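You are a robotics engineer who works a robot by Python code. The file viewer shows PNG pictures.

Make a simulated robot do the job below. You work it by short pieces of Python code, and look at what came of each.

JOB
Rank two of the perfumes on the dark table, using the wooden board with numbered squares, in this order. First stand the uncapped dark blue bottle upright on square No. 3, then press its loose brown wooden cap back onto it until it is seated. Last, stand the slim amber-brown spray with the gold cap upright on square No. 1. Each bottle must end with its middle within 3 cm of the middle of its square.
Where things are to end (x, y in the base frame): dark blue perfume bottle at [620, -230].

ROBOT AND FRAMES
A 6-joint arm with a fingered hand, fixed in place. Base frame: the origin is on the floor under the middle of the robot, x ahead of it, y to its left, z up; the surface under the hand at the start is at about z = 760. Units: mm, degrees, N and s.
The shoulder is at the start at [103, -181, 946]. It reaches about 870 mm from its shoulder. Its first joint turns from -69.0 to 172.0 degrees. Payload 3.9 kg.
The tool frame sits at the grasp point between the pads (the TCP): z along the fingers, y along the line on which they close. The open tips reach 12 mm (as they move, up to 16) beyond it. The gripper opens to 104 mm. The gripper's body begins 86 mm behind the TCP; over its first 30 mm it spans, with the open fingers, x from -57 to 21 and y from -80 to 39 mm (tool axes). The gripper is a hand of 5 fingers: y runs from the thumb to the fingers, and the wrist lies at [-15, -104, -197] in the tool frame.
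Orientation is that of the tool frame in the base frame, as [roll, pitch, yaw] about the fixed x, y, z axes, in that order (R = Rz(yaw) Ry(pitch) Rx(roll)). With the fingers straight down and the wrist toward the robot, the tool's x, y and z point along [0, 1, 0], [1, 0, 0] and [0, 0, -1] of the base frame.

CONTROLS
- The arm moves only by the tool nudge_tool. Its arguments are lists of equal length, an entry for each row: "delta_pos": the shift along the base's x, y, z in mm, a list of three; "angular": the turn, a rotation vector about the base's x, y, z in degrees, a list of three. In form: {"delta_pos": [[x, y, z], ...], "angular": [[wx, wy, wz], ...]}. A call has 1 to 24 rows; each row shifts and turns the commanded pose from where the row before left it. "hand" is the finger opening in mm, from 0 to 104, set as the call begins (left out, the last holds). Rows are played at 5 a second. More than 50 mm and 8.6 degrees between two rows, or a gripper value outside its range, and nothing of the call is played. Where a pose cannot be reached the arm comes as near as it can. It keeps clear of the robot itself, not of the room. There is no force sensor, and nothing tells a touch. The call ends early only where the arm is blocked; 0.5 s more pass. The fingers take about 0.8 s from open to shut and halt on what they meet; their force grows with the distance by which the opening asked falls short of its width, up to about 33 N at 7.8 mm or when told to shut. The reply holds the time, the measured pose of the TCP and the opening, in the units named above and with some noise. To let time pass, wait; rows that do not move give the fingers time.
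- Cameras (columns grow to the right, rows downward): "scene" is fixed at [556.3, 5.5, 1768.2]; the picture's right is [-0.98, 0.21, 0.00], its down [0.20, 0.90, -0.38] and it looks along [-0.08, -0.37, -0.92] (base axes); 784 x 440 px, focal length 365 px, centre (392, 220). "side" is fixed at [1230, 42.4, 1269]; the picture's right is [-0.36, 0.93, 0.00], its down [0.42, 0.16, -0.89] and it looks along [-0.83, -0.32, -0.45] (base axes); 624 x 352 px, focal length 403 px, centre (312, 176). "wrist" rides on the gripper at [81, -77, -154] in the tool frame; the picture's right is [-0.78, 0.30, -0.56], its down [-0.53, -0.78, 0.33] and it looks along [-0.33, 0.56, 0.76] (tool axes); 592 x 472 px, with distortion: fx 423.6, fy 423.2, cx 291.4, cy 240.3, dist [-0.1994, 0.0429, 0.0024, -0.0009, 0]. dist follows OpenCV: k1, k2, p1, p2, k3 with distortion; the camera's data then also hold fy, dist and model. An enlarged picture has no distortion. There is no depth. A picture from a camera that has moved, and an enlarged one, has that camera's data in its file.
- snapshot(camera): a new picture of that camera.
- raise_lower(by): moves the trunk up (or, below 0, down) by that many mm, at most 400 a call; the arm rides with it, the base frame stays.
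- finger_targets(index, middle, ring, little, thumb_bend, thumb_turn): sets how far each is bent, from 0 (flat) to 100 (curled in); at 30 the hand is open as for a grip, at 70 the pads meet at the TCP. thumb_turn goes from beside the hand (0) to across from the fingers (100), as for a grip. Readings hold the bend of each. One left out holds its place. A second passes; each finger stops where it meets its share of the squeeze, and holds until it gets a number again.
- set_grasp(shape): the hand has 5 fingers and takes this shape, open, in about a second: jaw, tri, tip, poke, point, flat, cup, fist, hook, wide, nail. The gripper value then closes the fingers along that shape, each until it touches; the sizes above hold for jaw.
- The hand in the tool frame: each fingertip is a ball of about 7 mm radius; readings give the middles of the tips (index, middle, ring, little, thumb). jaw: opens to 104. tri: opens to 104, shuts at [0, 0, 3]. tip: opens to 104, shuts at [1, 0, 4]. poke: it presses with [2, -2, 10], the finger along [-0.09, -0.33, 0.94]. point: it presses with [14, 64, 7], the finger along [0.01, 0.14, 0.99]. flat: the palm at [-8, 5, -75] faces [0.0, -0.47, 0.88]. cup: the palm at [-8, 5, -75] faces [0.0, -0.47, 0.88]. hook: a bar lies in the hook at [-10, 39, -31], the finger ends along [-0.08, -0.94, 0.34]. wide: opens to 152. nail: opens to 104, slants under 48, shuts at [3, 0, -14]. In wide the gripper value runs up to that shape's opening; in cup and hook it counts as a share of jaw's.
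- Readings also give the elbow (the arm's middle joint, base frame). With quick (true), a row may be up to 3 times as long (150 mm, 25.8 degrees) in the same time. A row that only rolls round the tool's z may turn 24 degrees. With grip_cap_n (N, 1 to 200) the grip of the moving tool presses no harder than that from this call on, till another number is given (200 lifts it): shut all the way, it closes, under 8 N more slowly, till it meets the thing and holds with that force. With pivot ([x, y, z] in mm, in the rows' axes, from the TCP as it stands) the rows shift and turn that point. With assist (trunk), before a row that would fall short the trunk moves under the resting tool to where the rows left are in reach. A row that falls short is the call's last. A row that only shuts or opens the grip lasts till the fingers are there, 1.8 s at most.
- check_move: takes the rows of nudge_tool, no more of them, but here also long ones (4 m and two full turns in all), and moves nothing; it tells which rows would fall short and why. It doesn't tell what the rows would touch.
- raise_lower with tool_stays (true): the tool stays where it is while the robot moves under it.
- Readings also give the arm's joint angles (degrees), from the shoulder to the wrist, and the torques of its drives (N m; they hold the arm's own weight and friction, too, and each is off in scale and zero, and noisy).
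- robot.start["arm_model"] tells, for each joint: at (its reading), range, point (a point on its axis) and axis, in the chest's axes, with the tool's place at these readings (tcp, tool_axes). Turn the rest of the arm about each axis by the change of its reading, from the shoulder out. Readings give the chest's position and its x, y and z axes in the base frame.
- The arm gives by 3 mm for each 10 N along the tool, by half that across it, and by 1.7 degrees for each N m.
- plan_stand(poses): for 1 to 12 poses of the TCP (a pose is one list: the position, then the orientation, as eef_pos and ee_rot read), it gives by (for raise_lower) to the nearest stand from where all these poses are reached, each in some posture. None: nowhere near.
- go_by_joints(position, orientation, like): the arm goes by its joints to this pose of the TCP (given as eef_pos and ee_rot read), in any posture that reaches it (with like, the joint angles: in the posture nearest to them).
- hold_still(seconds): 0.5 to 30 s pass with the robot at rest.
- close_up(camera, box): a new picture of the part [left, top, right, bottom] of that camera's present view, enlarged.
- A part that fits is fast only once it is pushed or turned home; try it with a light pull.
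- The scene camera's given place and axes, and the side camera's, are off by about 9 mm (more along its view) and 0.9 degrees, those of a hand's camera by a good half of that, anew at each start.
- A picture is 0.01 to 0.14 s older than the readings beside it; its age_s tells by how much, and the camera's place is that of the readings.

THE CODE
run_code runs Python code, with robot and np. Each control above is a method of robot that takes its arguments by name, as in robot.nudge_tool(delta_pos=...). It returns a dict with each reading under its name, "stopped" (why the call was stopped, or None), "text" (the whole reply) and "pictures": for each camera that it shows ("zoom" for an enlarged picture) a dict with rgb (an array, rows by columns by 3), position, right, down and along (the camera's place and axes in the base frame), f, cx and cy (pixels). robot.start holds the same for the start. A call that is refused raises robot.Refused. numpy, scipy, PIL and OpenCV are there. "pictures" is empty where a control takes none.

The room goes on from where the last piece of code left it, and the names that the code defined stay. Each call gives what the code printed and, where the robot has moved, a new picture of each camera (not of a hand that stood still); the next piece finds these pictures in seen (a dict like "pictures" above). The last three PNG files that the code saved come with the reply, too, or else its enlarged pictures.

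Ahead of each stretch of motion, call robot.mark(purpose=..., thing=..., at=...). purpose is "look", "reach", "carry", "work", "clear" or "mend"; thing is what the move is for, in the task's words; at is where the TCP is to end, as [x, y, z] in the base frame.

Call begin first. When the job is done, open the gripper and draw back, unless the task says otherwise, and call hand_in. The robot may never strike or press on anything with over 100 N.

Request:
begin()

```text
The code runs in /workdir/runs/start0.
time_s: 0.0
eef_pos: [256.6, -359.4, 1061.7]
ee_rot: [179.8, 0.1, 90.2]
finger_gap: 103.7
shape: jaw
bend: [30.0, 30.0, 30.0, 30.0, 30.0, 97.0]
fingertips: [[6.4, 57.9, 3.0], [-11.0, 58.5, 3.9], [-27.6, 58.9, -0.2], [-43.0, 57.3, -18.7], [0.3, -59.3, 1.9]]
joint angles: [90.1, 121.8, 0.0, 129.4, 133.4, -97.3, 32.8]
joint torques: [-2.44, 3.93, -0.08, -4.91, -0.93, 0.64, -0.01]
elbow: [-49.7, -462.2, 1037.3]
trunk travel left (down, up): [-81.0, 376.0]
chest position: [67.8, -2.1, 959.1]
chest axes: [[0.9332, 0.0015, -0.3594], [-0.0002, 1.0, 0.0035], [0.3594, -0.0032, 0.9332]]
at 0 s; pictures: scene, wrist, side
```

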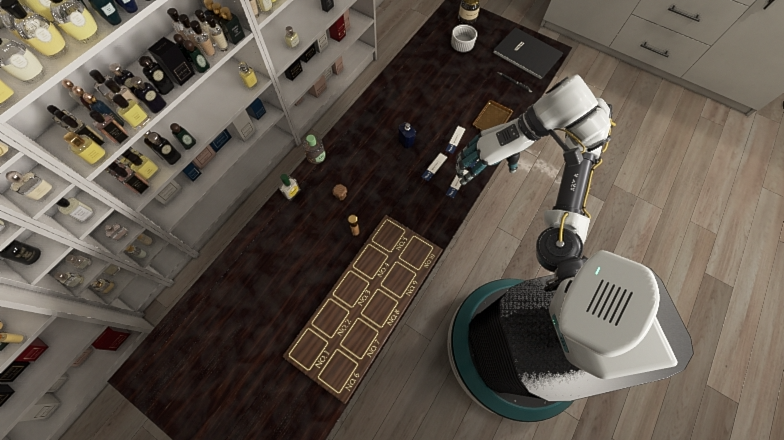

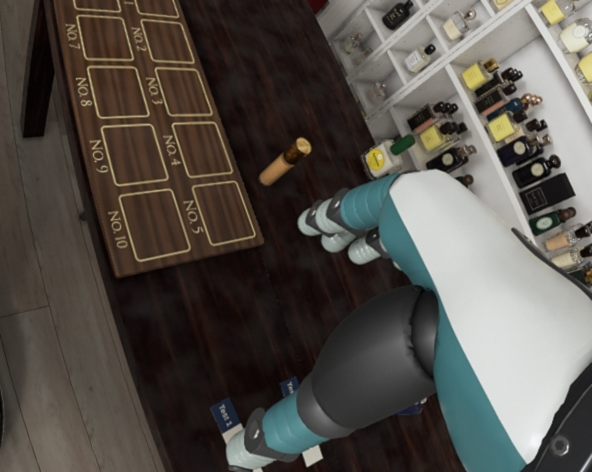

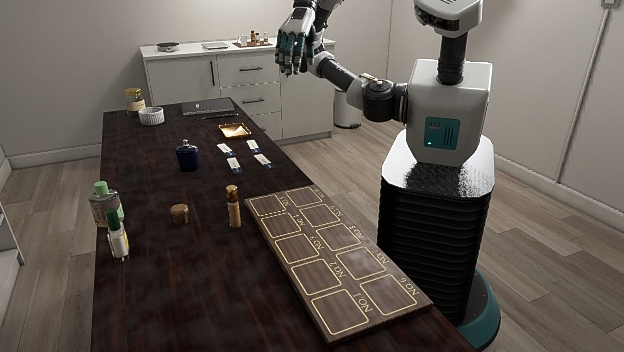

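```python
import numpy as np, cv2, json
from PIL import Image
print(robot.start.keys())
print(robot.start['arm_model'])
for k,p in robot.start['pictures'].items():
    print(k,{a:b for a,b in p.items() if a!='rgb'})
z1=robot.close_up(camera='scene',box=[270,110,430,260])
z2=robot.close_up(camera='side',box=[80,130,260,270])
z3=robot.close_up(camera='scene',box=[270,200,460,410])
for z in (z1,z2,z3):
    print({a:b for a,b in z['pictures']['zoom'].items() if a!='rgb'}, z['pictures']['zoom']['rgb'].shape)
```

```text
dict_keys(['stopped', 'text', 'time_s', 'eef_pos', 'ee_rot', 'finger_gap', 'shape', 'bend', 'fingertips', 'joint angles', 'joint torques', 'elbow', 'trunk travel left (down, up)', 'chest position', 'chest axes', 'pictures', 'arm_model'])
{'at': [90.1, 121.8, 0.0, 129.44, 133.38, -97.31, 32.82], 'range': [[-66.0, 170.0], [-23.0, 147.0], [0.0, 0.0], [2.0, 144.0], [-164.0, 164.0], [-115.0, 115.0], [-172.0, 172.0]], 'point': [[38.5, -108.2, 1.1], [38.4, -177.9, 1.3], [-14.0, -262.2, 1.5], [-136.5, -458.9, 31.6], [-116.4, -425.8, 125.5], [-30.0, -365.9, 313.2], [16.6, -366.1, 284.1]], 'axis': [[-0.0013, -1.0, 0.0033], [0.0028, -0.0033, -1.0], [0.0, 0.0, 0.0], [-0.8492, 0.5281, -0.0041], [0.3333, 0.542, 0.7714], [0.2856, -0.8378, 0.4653], [0.8488, -0.0043, -0.5287]], 'slides': [False, False, False, False, False, False, False], 'tcp': [138.4, -352.0, 166.6], 'tool_axes': [[0.0012, 1.0, -0.0063], [0.9331, 0.0012, 0.3596], [0.3596, -0.0063, -0.9331]]}
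scene {'position': array([ 556.3,    5.5, 1768.2]), 'right': array([-0.9775,  0.211 ,  0.    ]), 'down': array([ 0.1951,  0.9039, -0.3806]), 'along': array([-0.0803, -0.372 , -0.9248]), 'f': 365.0, 'cx': 392.0, 'cy': 220.0, 'age_s': 0.099}
wrist {'position': array([ 179.9, -278.3, 1214.6]), 'right': array([ 0.2972, -0.7766,  0.5555]), 'down': array([-0.7768, -0.535 , -0.3323]), 'along': array([ 0.5552, -0.3327, -0.7623]), 'f': 423.6, 'cx': 291.4, 'cy': 240.3, 'fy': 423.2, 'dist': array([-0.1994,  0.0429,  0.0024, -0.0009,  0.    ]), 'model': 'radial', 'age_s': 0.033}
side {'position': array([1230. ,   42.4, 1269. ]), 'right': array([-0.3624,  0.932 ,  0.    ]), 'down': array([ 0.4179,  0.1625, -0.8938]), 'along': array([-0.8331, -0.3239, -0.4484]), 'f': 402.8, 'cx': 312.0, 'cy': 176.0, 'age_s': 0.103}
{'position': array([ 556.3,    5.5, 1768.2]), 'right': array([-0.9775,  0.211 ,  0.    ]), 'down': array([ 0.1951,  0.9039, -0.3806]), 'along': array([-0.0803, -0.372 , -0.9248]), 'f': 1070.8, 'cx': 515.2, 'cy': 322.7, 'age_s': 0.099} (440, 784, 3)
{'position': array([1230. ,   42.4, 1269. ]), 'right': array([-0.3624,  0.932 ,  0.    ]), 'down': array([ 0.4179,  0.1625, -0.8938]), 'along': array([-0.8331, -0.3239, -0.4484]), 'f': 1012.8, 'cx': 669.0, 'cy': 115.7, 'age_s': 0.103} (352, 624, 3)
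{'position': array([ 556.3,    5.5, 1768.2]), 'right': array([-0.9775,  0.211 ,  0.    ]), 'down': array([ 0.1951,  0.9039, -0.3806]), 'along': array([-0.0803, -0.372 , -0.9248]), 'f': 764.9, 'cx': 448.6, 'cy': 41.9, 'age_s': 0.099} (440, 784, 3)
at 0 s; pictures: 002_zoom.png, 003_zoom.png, 004_zoom.png
```

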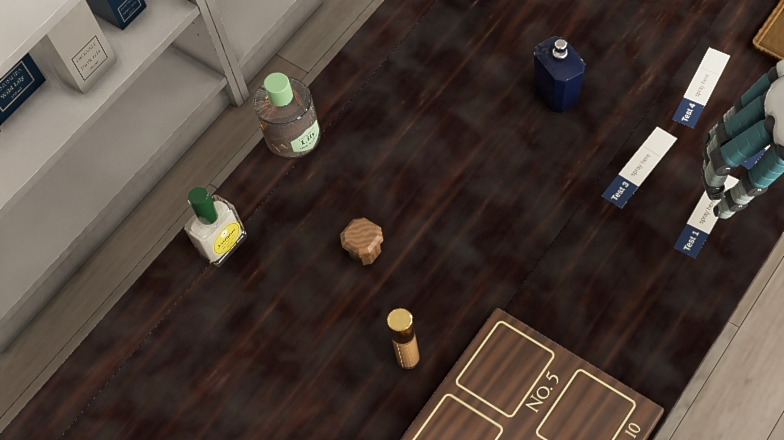

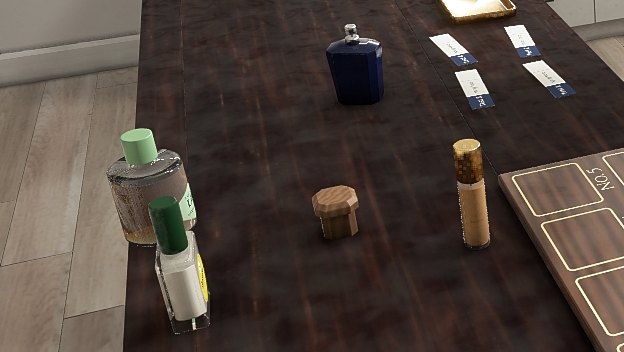

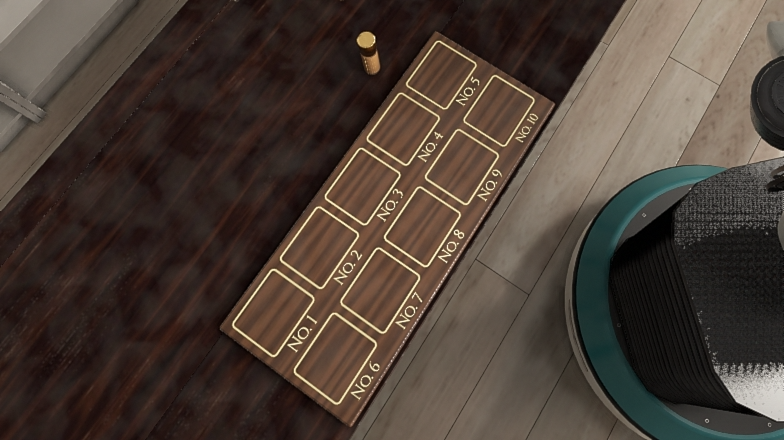

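```python
Z={}
def zoom(name,cam,box):
    z=robot.close_up(camera=cam,box=box)['pictures']['zoom']
    Z[name]=z
    print(name,{a:b for a,b in z.items() if a in('f','cx','cy')}, z['rgb'].shape)
    return z
def save(name,crop=None,s=1,src=None):
    im=Image.fromarray(Z[name]['rgb'] if src is None else src)
    if crop: im=im.crop(crop)
    im=im.resize((int(im.width*s),int(im.height*s)),Image.LANCZOS)
    im.save(name+'.png')
zoom('sc_blue','scene',[378,115,438,152])
zoom('sd_blue','side',[158,135,218,176])
zoom('sd_cap','side',[150,195,210,232])
```

```text
sc_blue {'f': 4341.1, 'cx': 201.7, 'cy': 1248.6} (440, 784, 3)
sd_blue {'f': 3458.5, 'cx': 1376.6, 'cy': 352.0} (352, 624, 3)
sd_cap {'f': 3832.3, 'cx': 1567.8, 'cy': -180.8} (352, 624, 3)
at 0 s; pictures: 005_zoom.png, 006_zoom.png, 007_zoom.png
```

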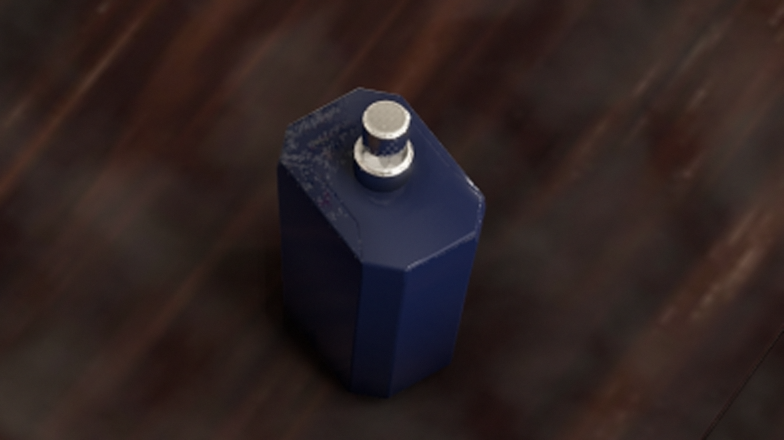

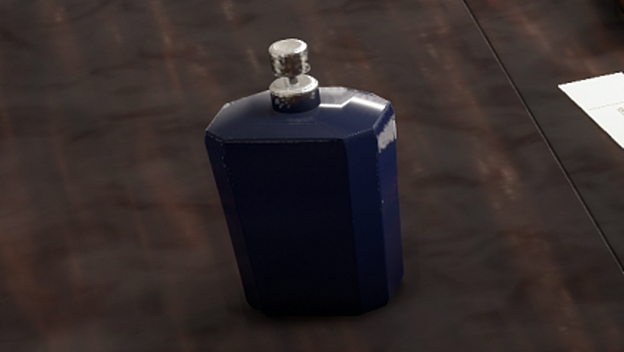

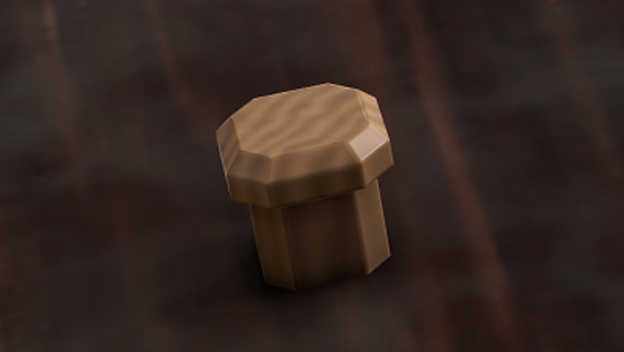

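```python
zoom('sc_cap','scene',[315,176,365,206])
zoom('sc_amb','scene',[328,209,378,241])
zoom('sd_amb','side',[200,180,270,232])
```

```text
sc_cap {'f': 5354.0, 'cx': 1154.7, 'cy': 645.3} (440, 784, 3)
sc_amb {'f': 5019.4, 'cx': 928.2, 'cy': 151.2} (440, 784, 3)
sd_amb {'f': 2726.9, 'cx': 833.2, 'cy': -27.1} (352, 624, 3)
at 0 s; pictures: 008_zoom.png, 009_zoom.png, 010_zoom.png
```

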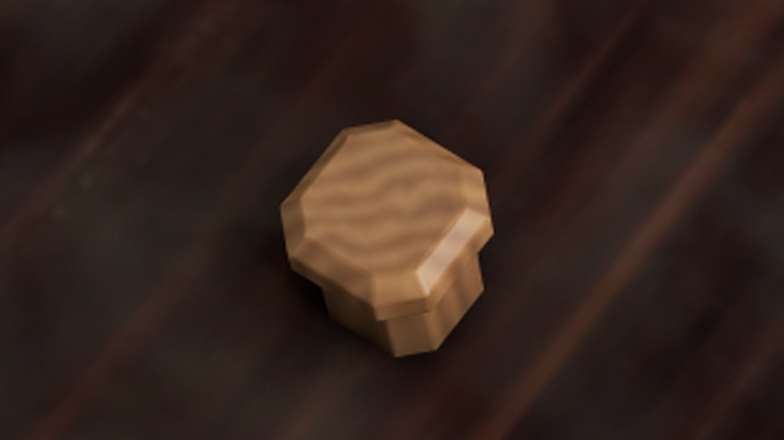

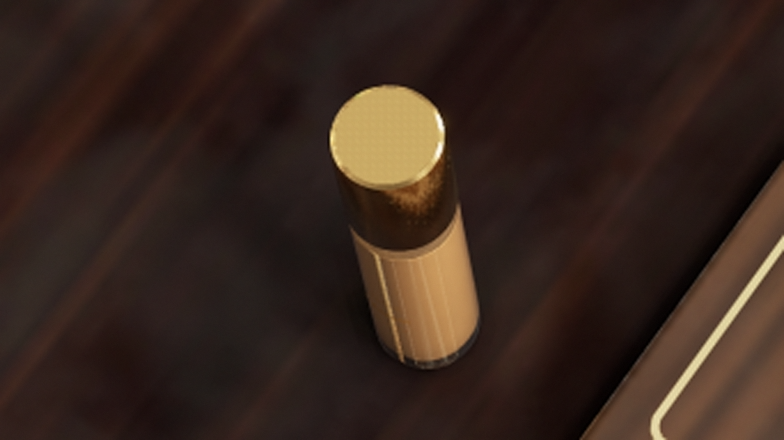

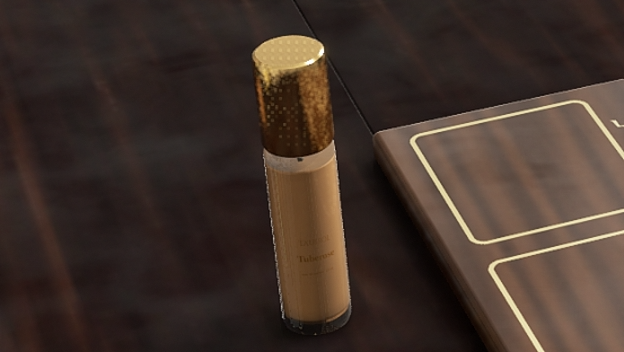

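```python
def ray(p,u,v):
    if 'dist' in p and p.get('dist') is not None and np.any(p['dist']):
        K=np.array([[p['f'],0,p['cx']],[0,p.get('fy',p['f']),p['cy']],[0,0,1]])
        x,y=cv2.undistortPointsIter(np.array([[[u,v]]],float),K,np.array(p['dist']),None,None,(cv2.TERM_CRITERIA_COUNT|cv2.TERM_CRITERIA_EPS,50,1e-9))[0,0]
    else:
        x=(u-p['cx'])/p['f']; y=(v-p['cy'])/p.get('fy',p['f'])
    d=x*np.array(p['right'])+y*np.array(p['down'])+np.array(p['along'])
    return np.array(p['position'],float),d/np.linalg.norm(d)
def tri(*obs):
    A=np.zeros((3,3));b=np.zeros(3);rs=[ray(*o) for o in obs]
    for o,d in rs:
        M=np.eye(3)-np.outer(d,d);A+=M;b+=M@o
    X=np.linalg.solve(A,b)
    return X.round(1),[round(float(np.linalg.norm(np.cross(X-o,d))),1) for o,d in rs]
def onz(p,u,v,z):
    o,d=ray(p,u,v);return o+d*(z-o[2])/d[2]
print('blue top',tri((Z['sc_blue'],386,118),(Z['sd_blue'],288,46)))
print('cap top',tri((Z['sc_cap'],382,200),(Z['sd_cap'],302,118)))
print('amb top',tri((Z['sc_amb'],387,135),(Z['sd_amb'],288,52)))
zoom('sc_board','scene',[275,205,450,410])
zoom('sd_board','side',[235,178,445,352])
zoom('w0_board','wrist',[40,0,330,290])
print({a:b for a,b in Z['w0_board'].items() if a!='rgb'})
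```

```text
blue top (array([ 365.5, -671.8,  844.7]), [7.2, 7.2])
cap top (array([ 606.6, -519.8,  794. ]), [4.1, 4.1])
amb top (array([ 581.9, -390.8,  857.6]), [4.1, 4.1])
sc_board {'f': 783.5, 'cx': 455.3, 'cy': 32.2} (440, 784, 3)
sd_board {'f': 814.9, 'cx': 255.4, 'cy': -4.0} (352, 624, 3)
w0_board {'f': 596.9, 'cx': 474.9, 'cy': 400.9} (476, 592, 3)
{'position': array([ 179.9, -278.3, 1214.6]), 'right': array([ 0.2972, -0.7766,  0.5555]), 'down': array([-0.7768, -0.535 , -0.3323]), 'along': array([ 0.5552, -0.3327, -0.7623]), 'f': 596.9, 'cx': 474.9, 'cy': 400.9, 'age_s': 0.033}
at 0 s; pictures: 011_zoom.png, 012_zoom.png, 013_zoom.png
```

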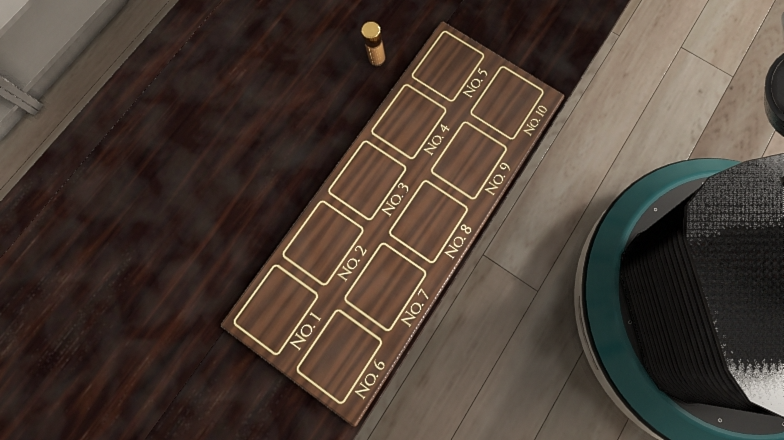

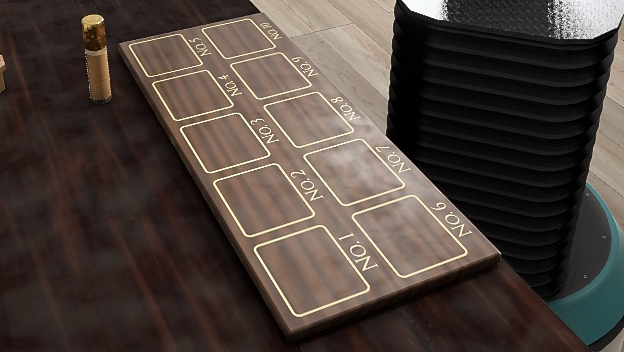

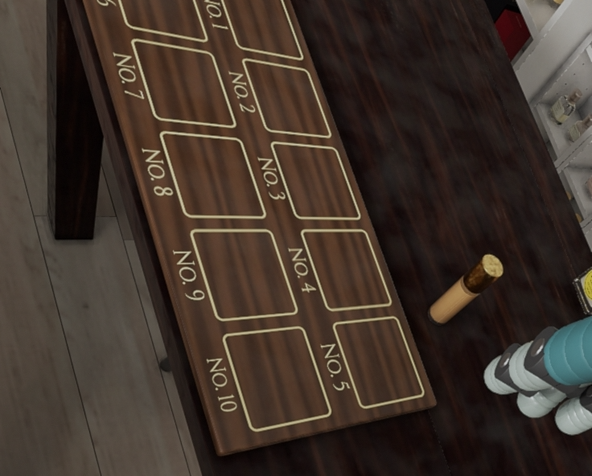

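```python
from scipy import ndimage as ndi
from scipy.optimize import least_squares
from scipy.spatial.transform import Rotation as Rot
def nrm(p,u,v):
    # normalized undistorted coords
    o,d=ray(p,u,v)
    return np.array([d@p['right'],d@p['down']])/(d@p['along'])
def proj(p,X):
    X=np.array(X,float)-p['position']
    c=np.array([X@p['right'],X@p['down'],X@p['along']])
    x,y=c[0]/c[2],c[1]/c[2]
    if p.get('dist') is not None:
        k1,k2,p1,p2,k3=p['dist'];r2=x*x+y*y;g=1+k1*r2+k2*r2*r2
        x,y=x*g+2*p1*x*y+p2*(r2+2*x*x), y*g+p1*(r2+2*y*y)+2*p2*x*y
    return np.array([p['cx']+p['f']*x,p['cy']+p.get('fy',p['f'])*y])
S0=robot.start['pictures']
# rough board model from scene
sc=Z['sc_board']
cen={1:(276,310),2:(323,243),3:(367,180),4:(409,121),5:(448,66),6:(340,356),7:(385,286),8:(428,221),9:(469,160),10:(507,102)}
sd=Z['sd_board']; cend={1:(311,270),2:(263,201),3:(225,144),4:(193,95),5:(165,56),6:(410,236),7:(354,172),8:(309,121),9:(272,77),10:(241,39)}
w=Z['w0_board']; cenw={2:(287,98),3:(316,181),4:(346,269),5:(379,362),7:(184,83),8:(214,175),9:(245,274),10:(277,379)}
for k in cen:
    print(k,tri((sc,*cen[k]),(sd,*cend[k])), tri((sc,*cen[k]),(sd,*cend[k]),(w,*cenw[k])) if k in cenw else '')
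zoom('sc_hand','scene',[440,125,530,200])
zoom('sd_hand','side',[265,10,335,85])
zoom('w0_hand','wrist',[200,170,400,472])
```

```text
1 (array([756.1, -90.7, 774.3]), [2.7, 2.7]) 
2 (array([ 690.1, -157. ,  772. ]), [3.0, 3.0]) (array([ 686.8, -162.7,  762.8]), [8.2, 4.5, 7.8])
3 (array([ 623.7, -222.8,  771. ]), [2.9, 2.9]) (array([ 619.9, -229.4,  762.6]), [8.4, 4.2, 8.1])
4 (array([ 556.9, -288.6,  771.8]), [3.8, 3.8]) (array([ 551.9, -296.2,  763.4]), [9.5, 4.0, 8.4])
5 (array([ 491.1, -354.9,  769.9]), [5.0, 5.0]) (array([ 485.4, -363.5,  762.4]), [11.0, 3.6, 9.2])
6 (array([688.9, -24. , 774.7]), [2.5, 2.5]) 
7 (array([623.6, -90.4, 774.6]), [2.9, 2.9]) (array([619.1, -95.4, 763.7]), [8.4, 5.6, 8.3])
8 (array([ 557.6, -155.9,  772.4]), [3.2, 3.2]) (array([ 552.9, -162. ,  762.7]), [8.7, 5.1, 8.6])
9 (array([ 490.8, -221.1,  771.7]), [3.6, 3.6]) (array([ 485.1, -228.7,  762.2]), [9.8, 5.0, 9.6])
10 (array([ 424.7, -286.1,  772.7]), [3.4, 3.4]) (array([ 417.1, -295.2,  762.8]), [10.6, 4.9, 10.3])
sc_hand {'f': 2141.6, 'cx': -153.6, 'cy': 557.3} (440, 784, 3)
sd_hand {'f': 1890.6, 'cx': 368.3, 'cy': 779.1} (352, 624, 3)
w0_hand {'f': 626.2, 'cx': 281.4, 'cy': 106.2} (476, 592, 3)
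at 0 s; pictures: 014_zoom.png, 015_zoom.png, 016_zoom.png
```

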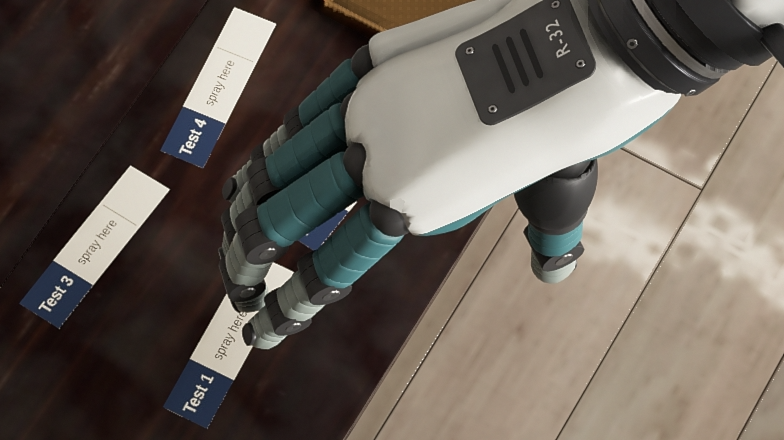

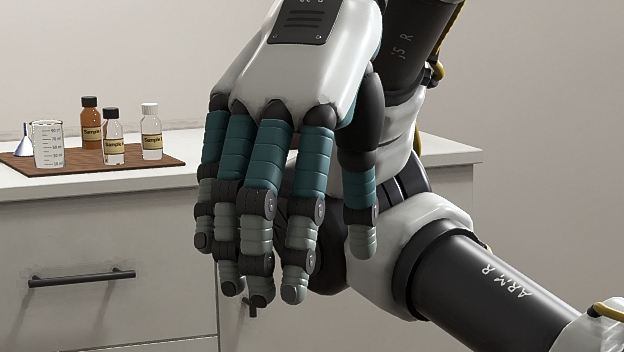

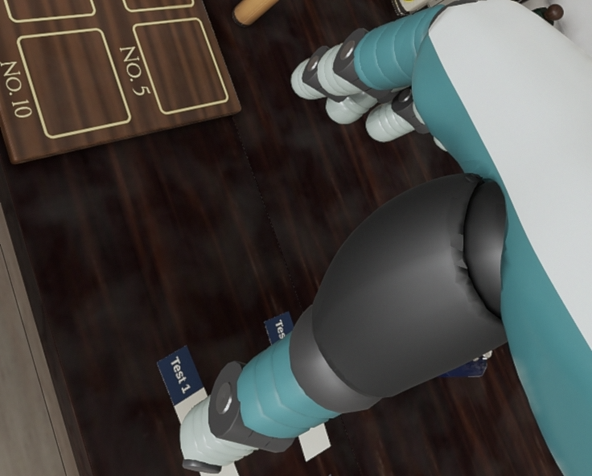

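```python
def Rof(rpy): return Rot.from_euler('xyz',rpy,degrees=True).as_matrix()
def tips_base(r):
    return np.array(r['eef_pos'])+np.array(r['fingertips'])@Rof(r['ee_rot']).T
def overlay(p,pts,name,rad=None,s=1.0,col=(255,0,0)):
    im=np.ascontiguousarray(p['rgb'].copy())
    im=cv2.resize(im,None,fx=s,fy=s,interpolation=cv2.INTER_CUBIC)
    for X in pts:
        uv=proj(p,X)*s
        c=(int(round(uv[0]*16)),int(round(uv[1]*16)))
        cv2.circle(im,c,16*1,col,-1,cv2.LINE_AA,4)
        if rad:
            d=(np.array(X)-p['position'])@p['along']
            cv2.circle(im,c,int(16*s*rad*p['f']/d),col,1,cv2.LINE_AA,4)
    Image.fromarray(im).save(name+'.png')
T0=tips_base(robot.start);print(T0)
overlay(Z['sc_hand'],T0,'o1',7,1.5);overlay(Z['sd_hand'],T0,'o2',7,2);overlay(Z['w0_hand'],T0,'o3',7,2)
```

```text
[[ 314.48744331 -352.80278788 1058.89096115]
 [ 315.15132028 -370.20211714 1058.02343111]
 [ 315.59492356 -386.79348624 1062.1537686 ]
 [ 313.98400967 -402.16690095 1080.67492073]
 [ 197.30632039 -359.31065086 1059.59249556]]
at 0 s; pictures: o1.png, o2.png, o3.png
```

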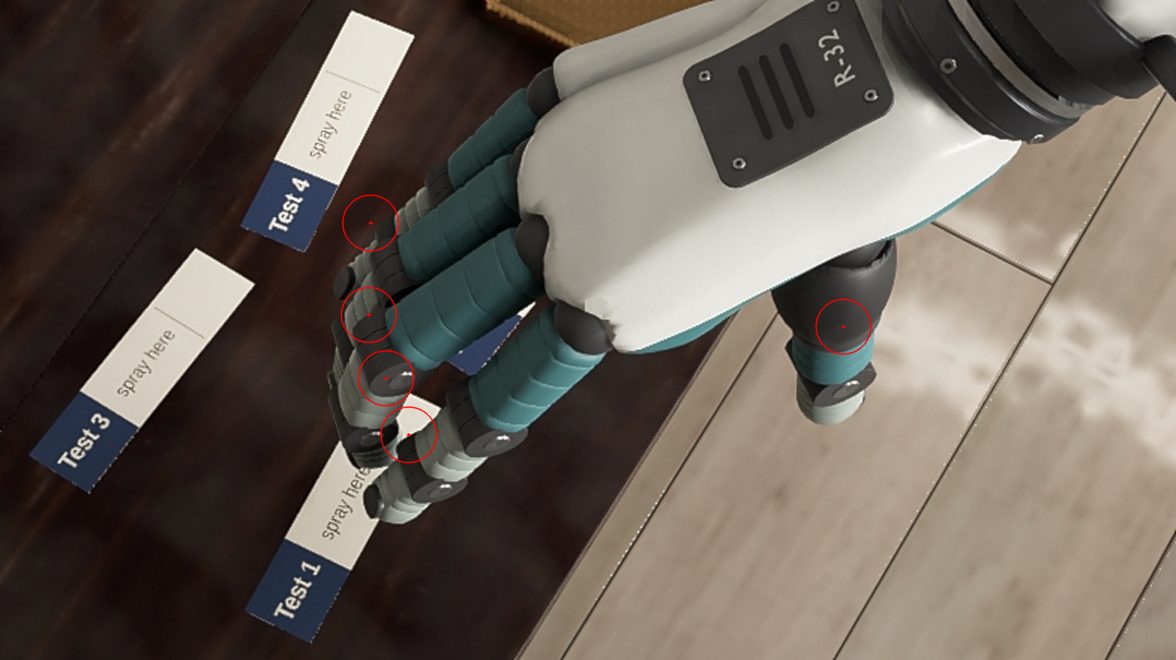

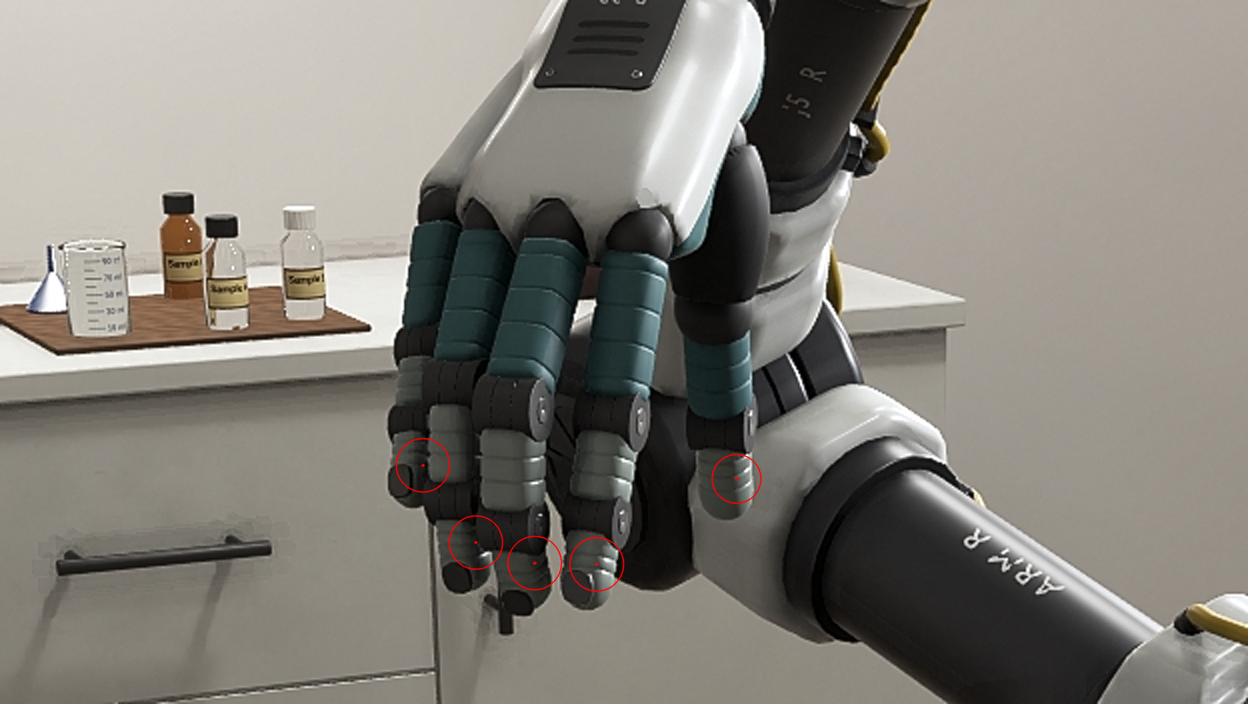

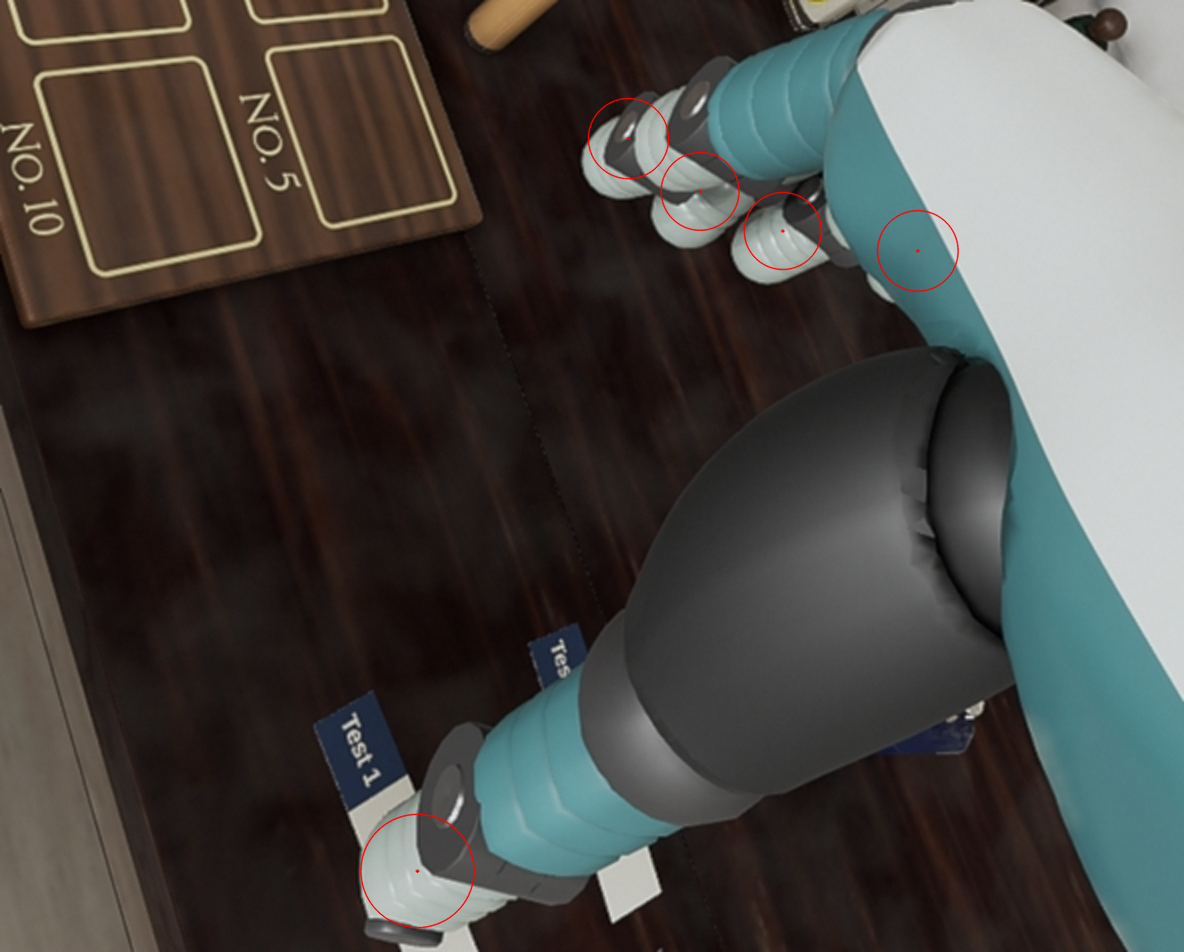

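```python
def sample(g,P):
    return ndi.map_coordinates(g,[P[:,1]-0.5,P[:,0]-0.5],order=1,mode='nearest')
def fit_quad(p,quad,hw=7):
    # quad: approx 4 corners in pixel; refine by ridge of yellow line
    rgb=p['rgb'].astype(float); g=ndi.gaussian_filter(rgb[...,1],0.7)
    quad=np.array(quad,float)
    for it,h in enumerate([hw,hw*0.5]):
        lines=[]
        for i in range(4):
            a,b=quad[i],quad[(i+1)%4];t=(b-a)/np.linalg.norm(b-a);n=np.array([-t[1],t[0]])
            pts=[]
            for s in np.linspace(.17,.83,25):
                c=a+(b-a)*s;os=np.arange(-h,h+.01,.25);P=c+os[:,None]*n
                v=sample(g,P);m=v.max();base=np.percentile(v,15)
                j=v.argmax();wv=np.clip(v-(base+0.5*(m-base)),0,None)
                lab,_=ndi.label(wv>0);wv=wv*(lab==lab[j])
                if wv.sum()>0: pts.append(c+n*(wv@os)/wv.sum())
            pts=np.array(pts,np.float32)
            vx,vy,x0,y0=cv2.fitLine(pts,cv2.DIST_HUBER,0.3,.01,.01).ravel()
            lines.append(np.array([vy,-vx,-(vy*x0-vx*y0)],float))
        q=[]
        for i in range(4):
            x=np.cross(lines[i-1],lines[i]);q.append(x[:2]/x[2])
        quad=np.array(q)
    return quad
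# approx homographies
def bxy(k,pu=93.5,pv=93.5): return np.array([((k-1)%5)*pu,((k-1)//5)*pv])
cor=np.array([[-1,-1],[1,-1],[1,1],[-1,1]],float)
QU={}
for nm,p,cc in (('scene',sc,cen),('side',sd,cend),('wrist',w,cenw)):
    ks=list(cc);H,_=cv2.findHomography(np.array([bxy(k) for k in ks]),np.array([cc[k] for k in ks],float))
    im=cv2.resize(p['rgb'],None,fx=2,fy=2,interpolation=cv2.INTER_CUBIC)
    for k in ks:
        q=cv2.perspectiveTransform((bxy(k)+cor*np.array([41,35.5]))[None],H)[0]
        q2=fit_quad(p,q,hw=4.0 if nm!='side' else 3.5)
        QU[nm,k]=q2
        cv2.polylines(im,[np.round((q2*2-.5)*16).astype(np.int32)],True,(255,0,0),1,cv2.LINE_AA,4)
    Image.fromarray(im).save('q_'+nm+'.png')
```

```text
at 0 s; pictures: q_scene.png, q_side.png, q_wrist.png
```

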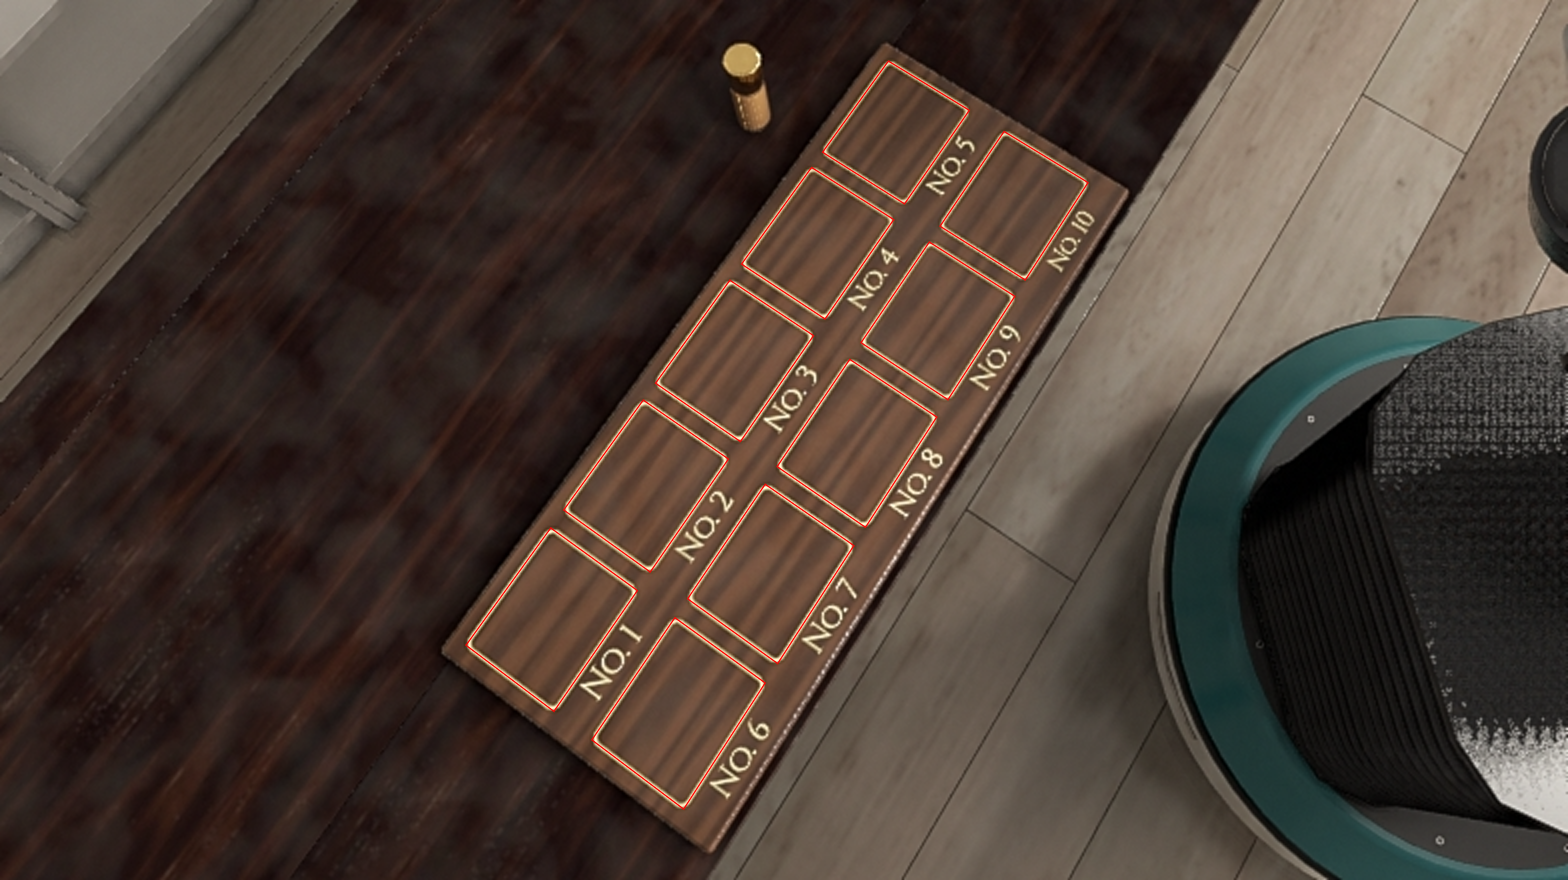

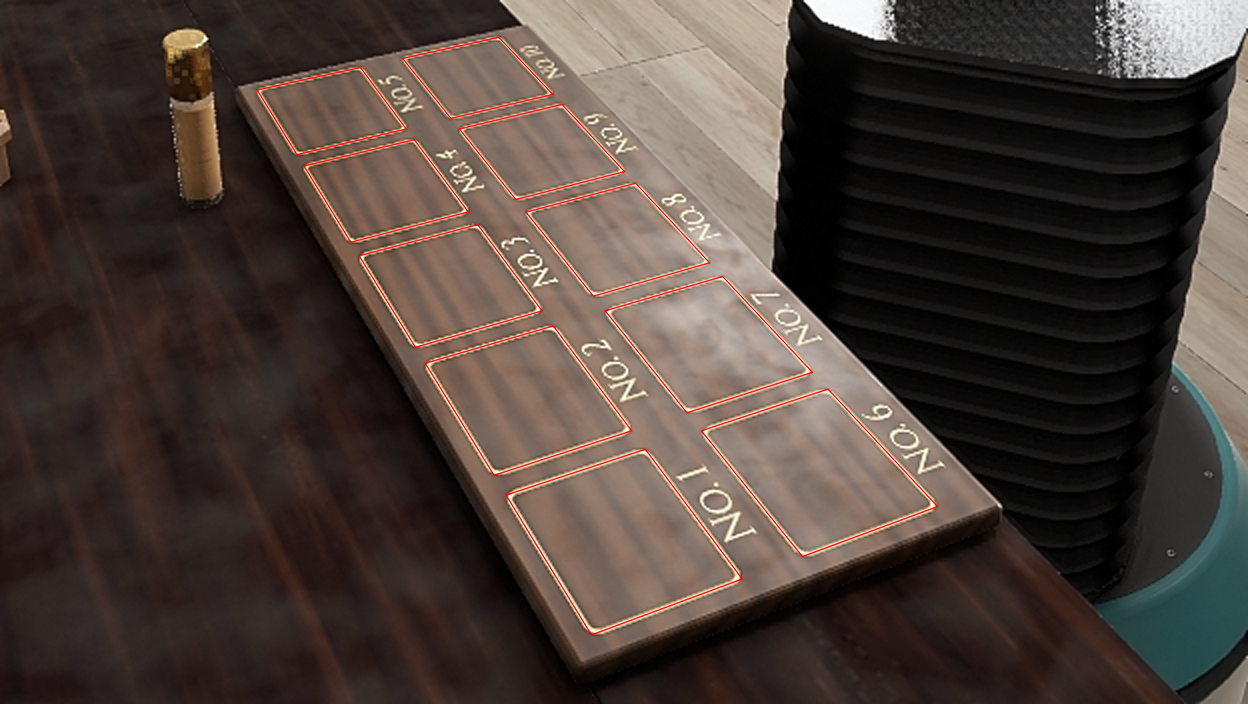

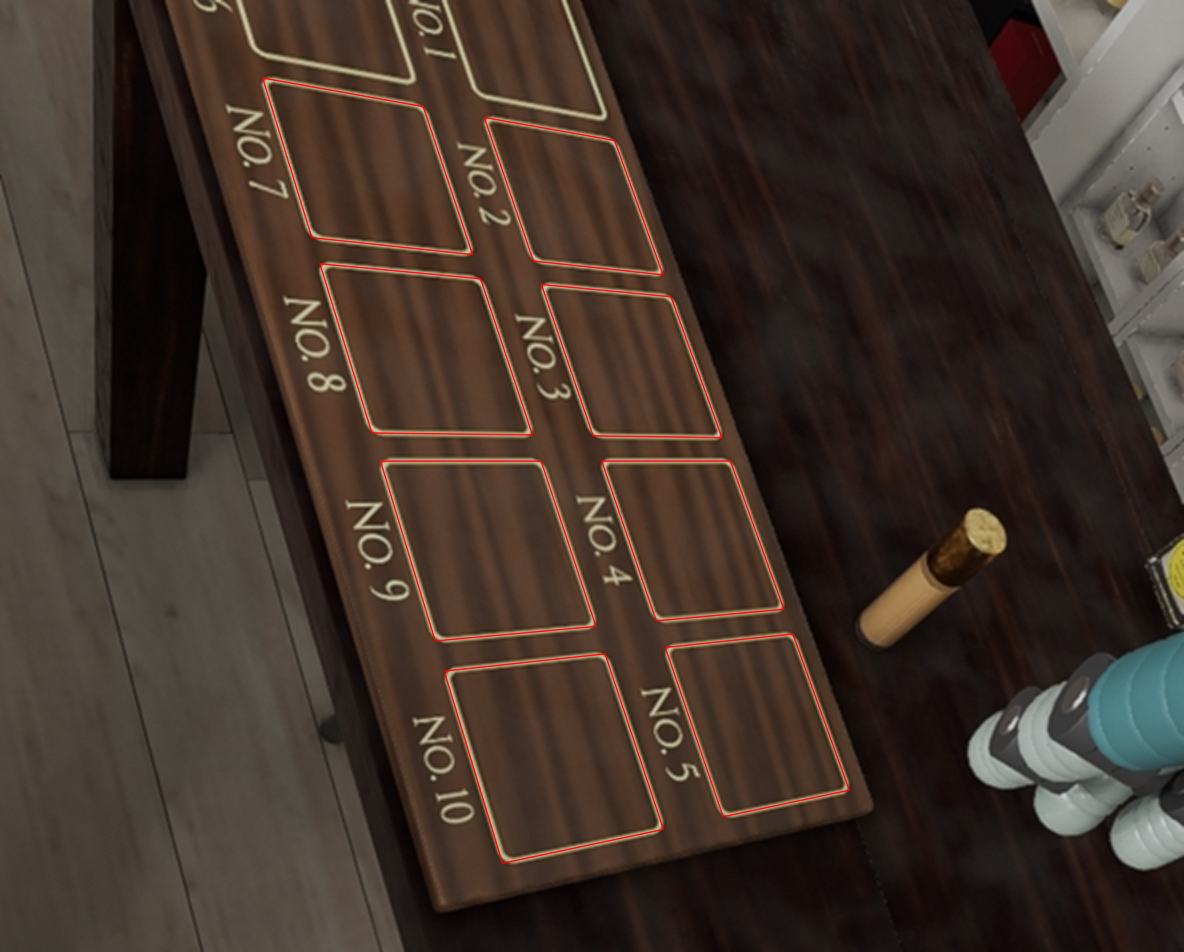

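```python
zoom('sd_strip','side',[208,135,282,180])
zoom('sc_strip','scene',[415,120,480,202])
zoom('w0_strip','wrist',[195,365,335,472])
for n in ('sd_strip','sc_strip','w0_strip'): save(n,s=2)
```

```text
sd_strip {'f': 3151.0, 'cx': 836.1, 'cy': 320.7} (352, 624, 3)
sc_strip {'f': 1958.8, 'cx': 94.2, 'cy': 536.6} (440, 784, 3)
w0_strip {'f': 1650.3, 'cx': 406.7, 'cy': -494.5} (476, 592, 3)
at 0 s; pictures: sd_strip.png, sc_strip.png, w0_strip.png
```

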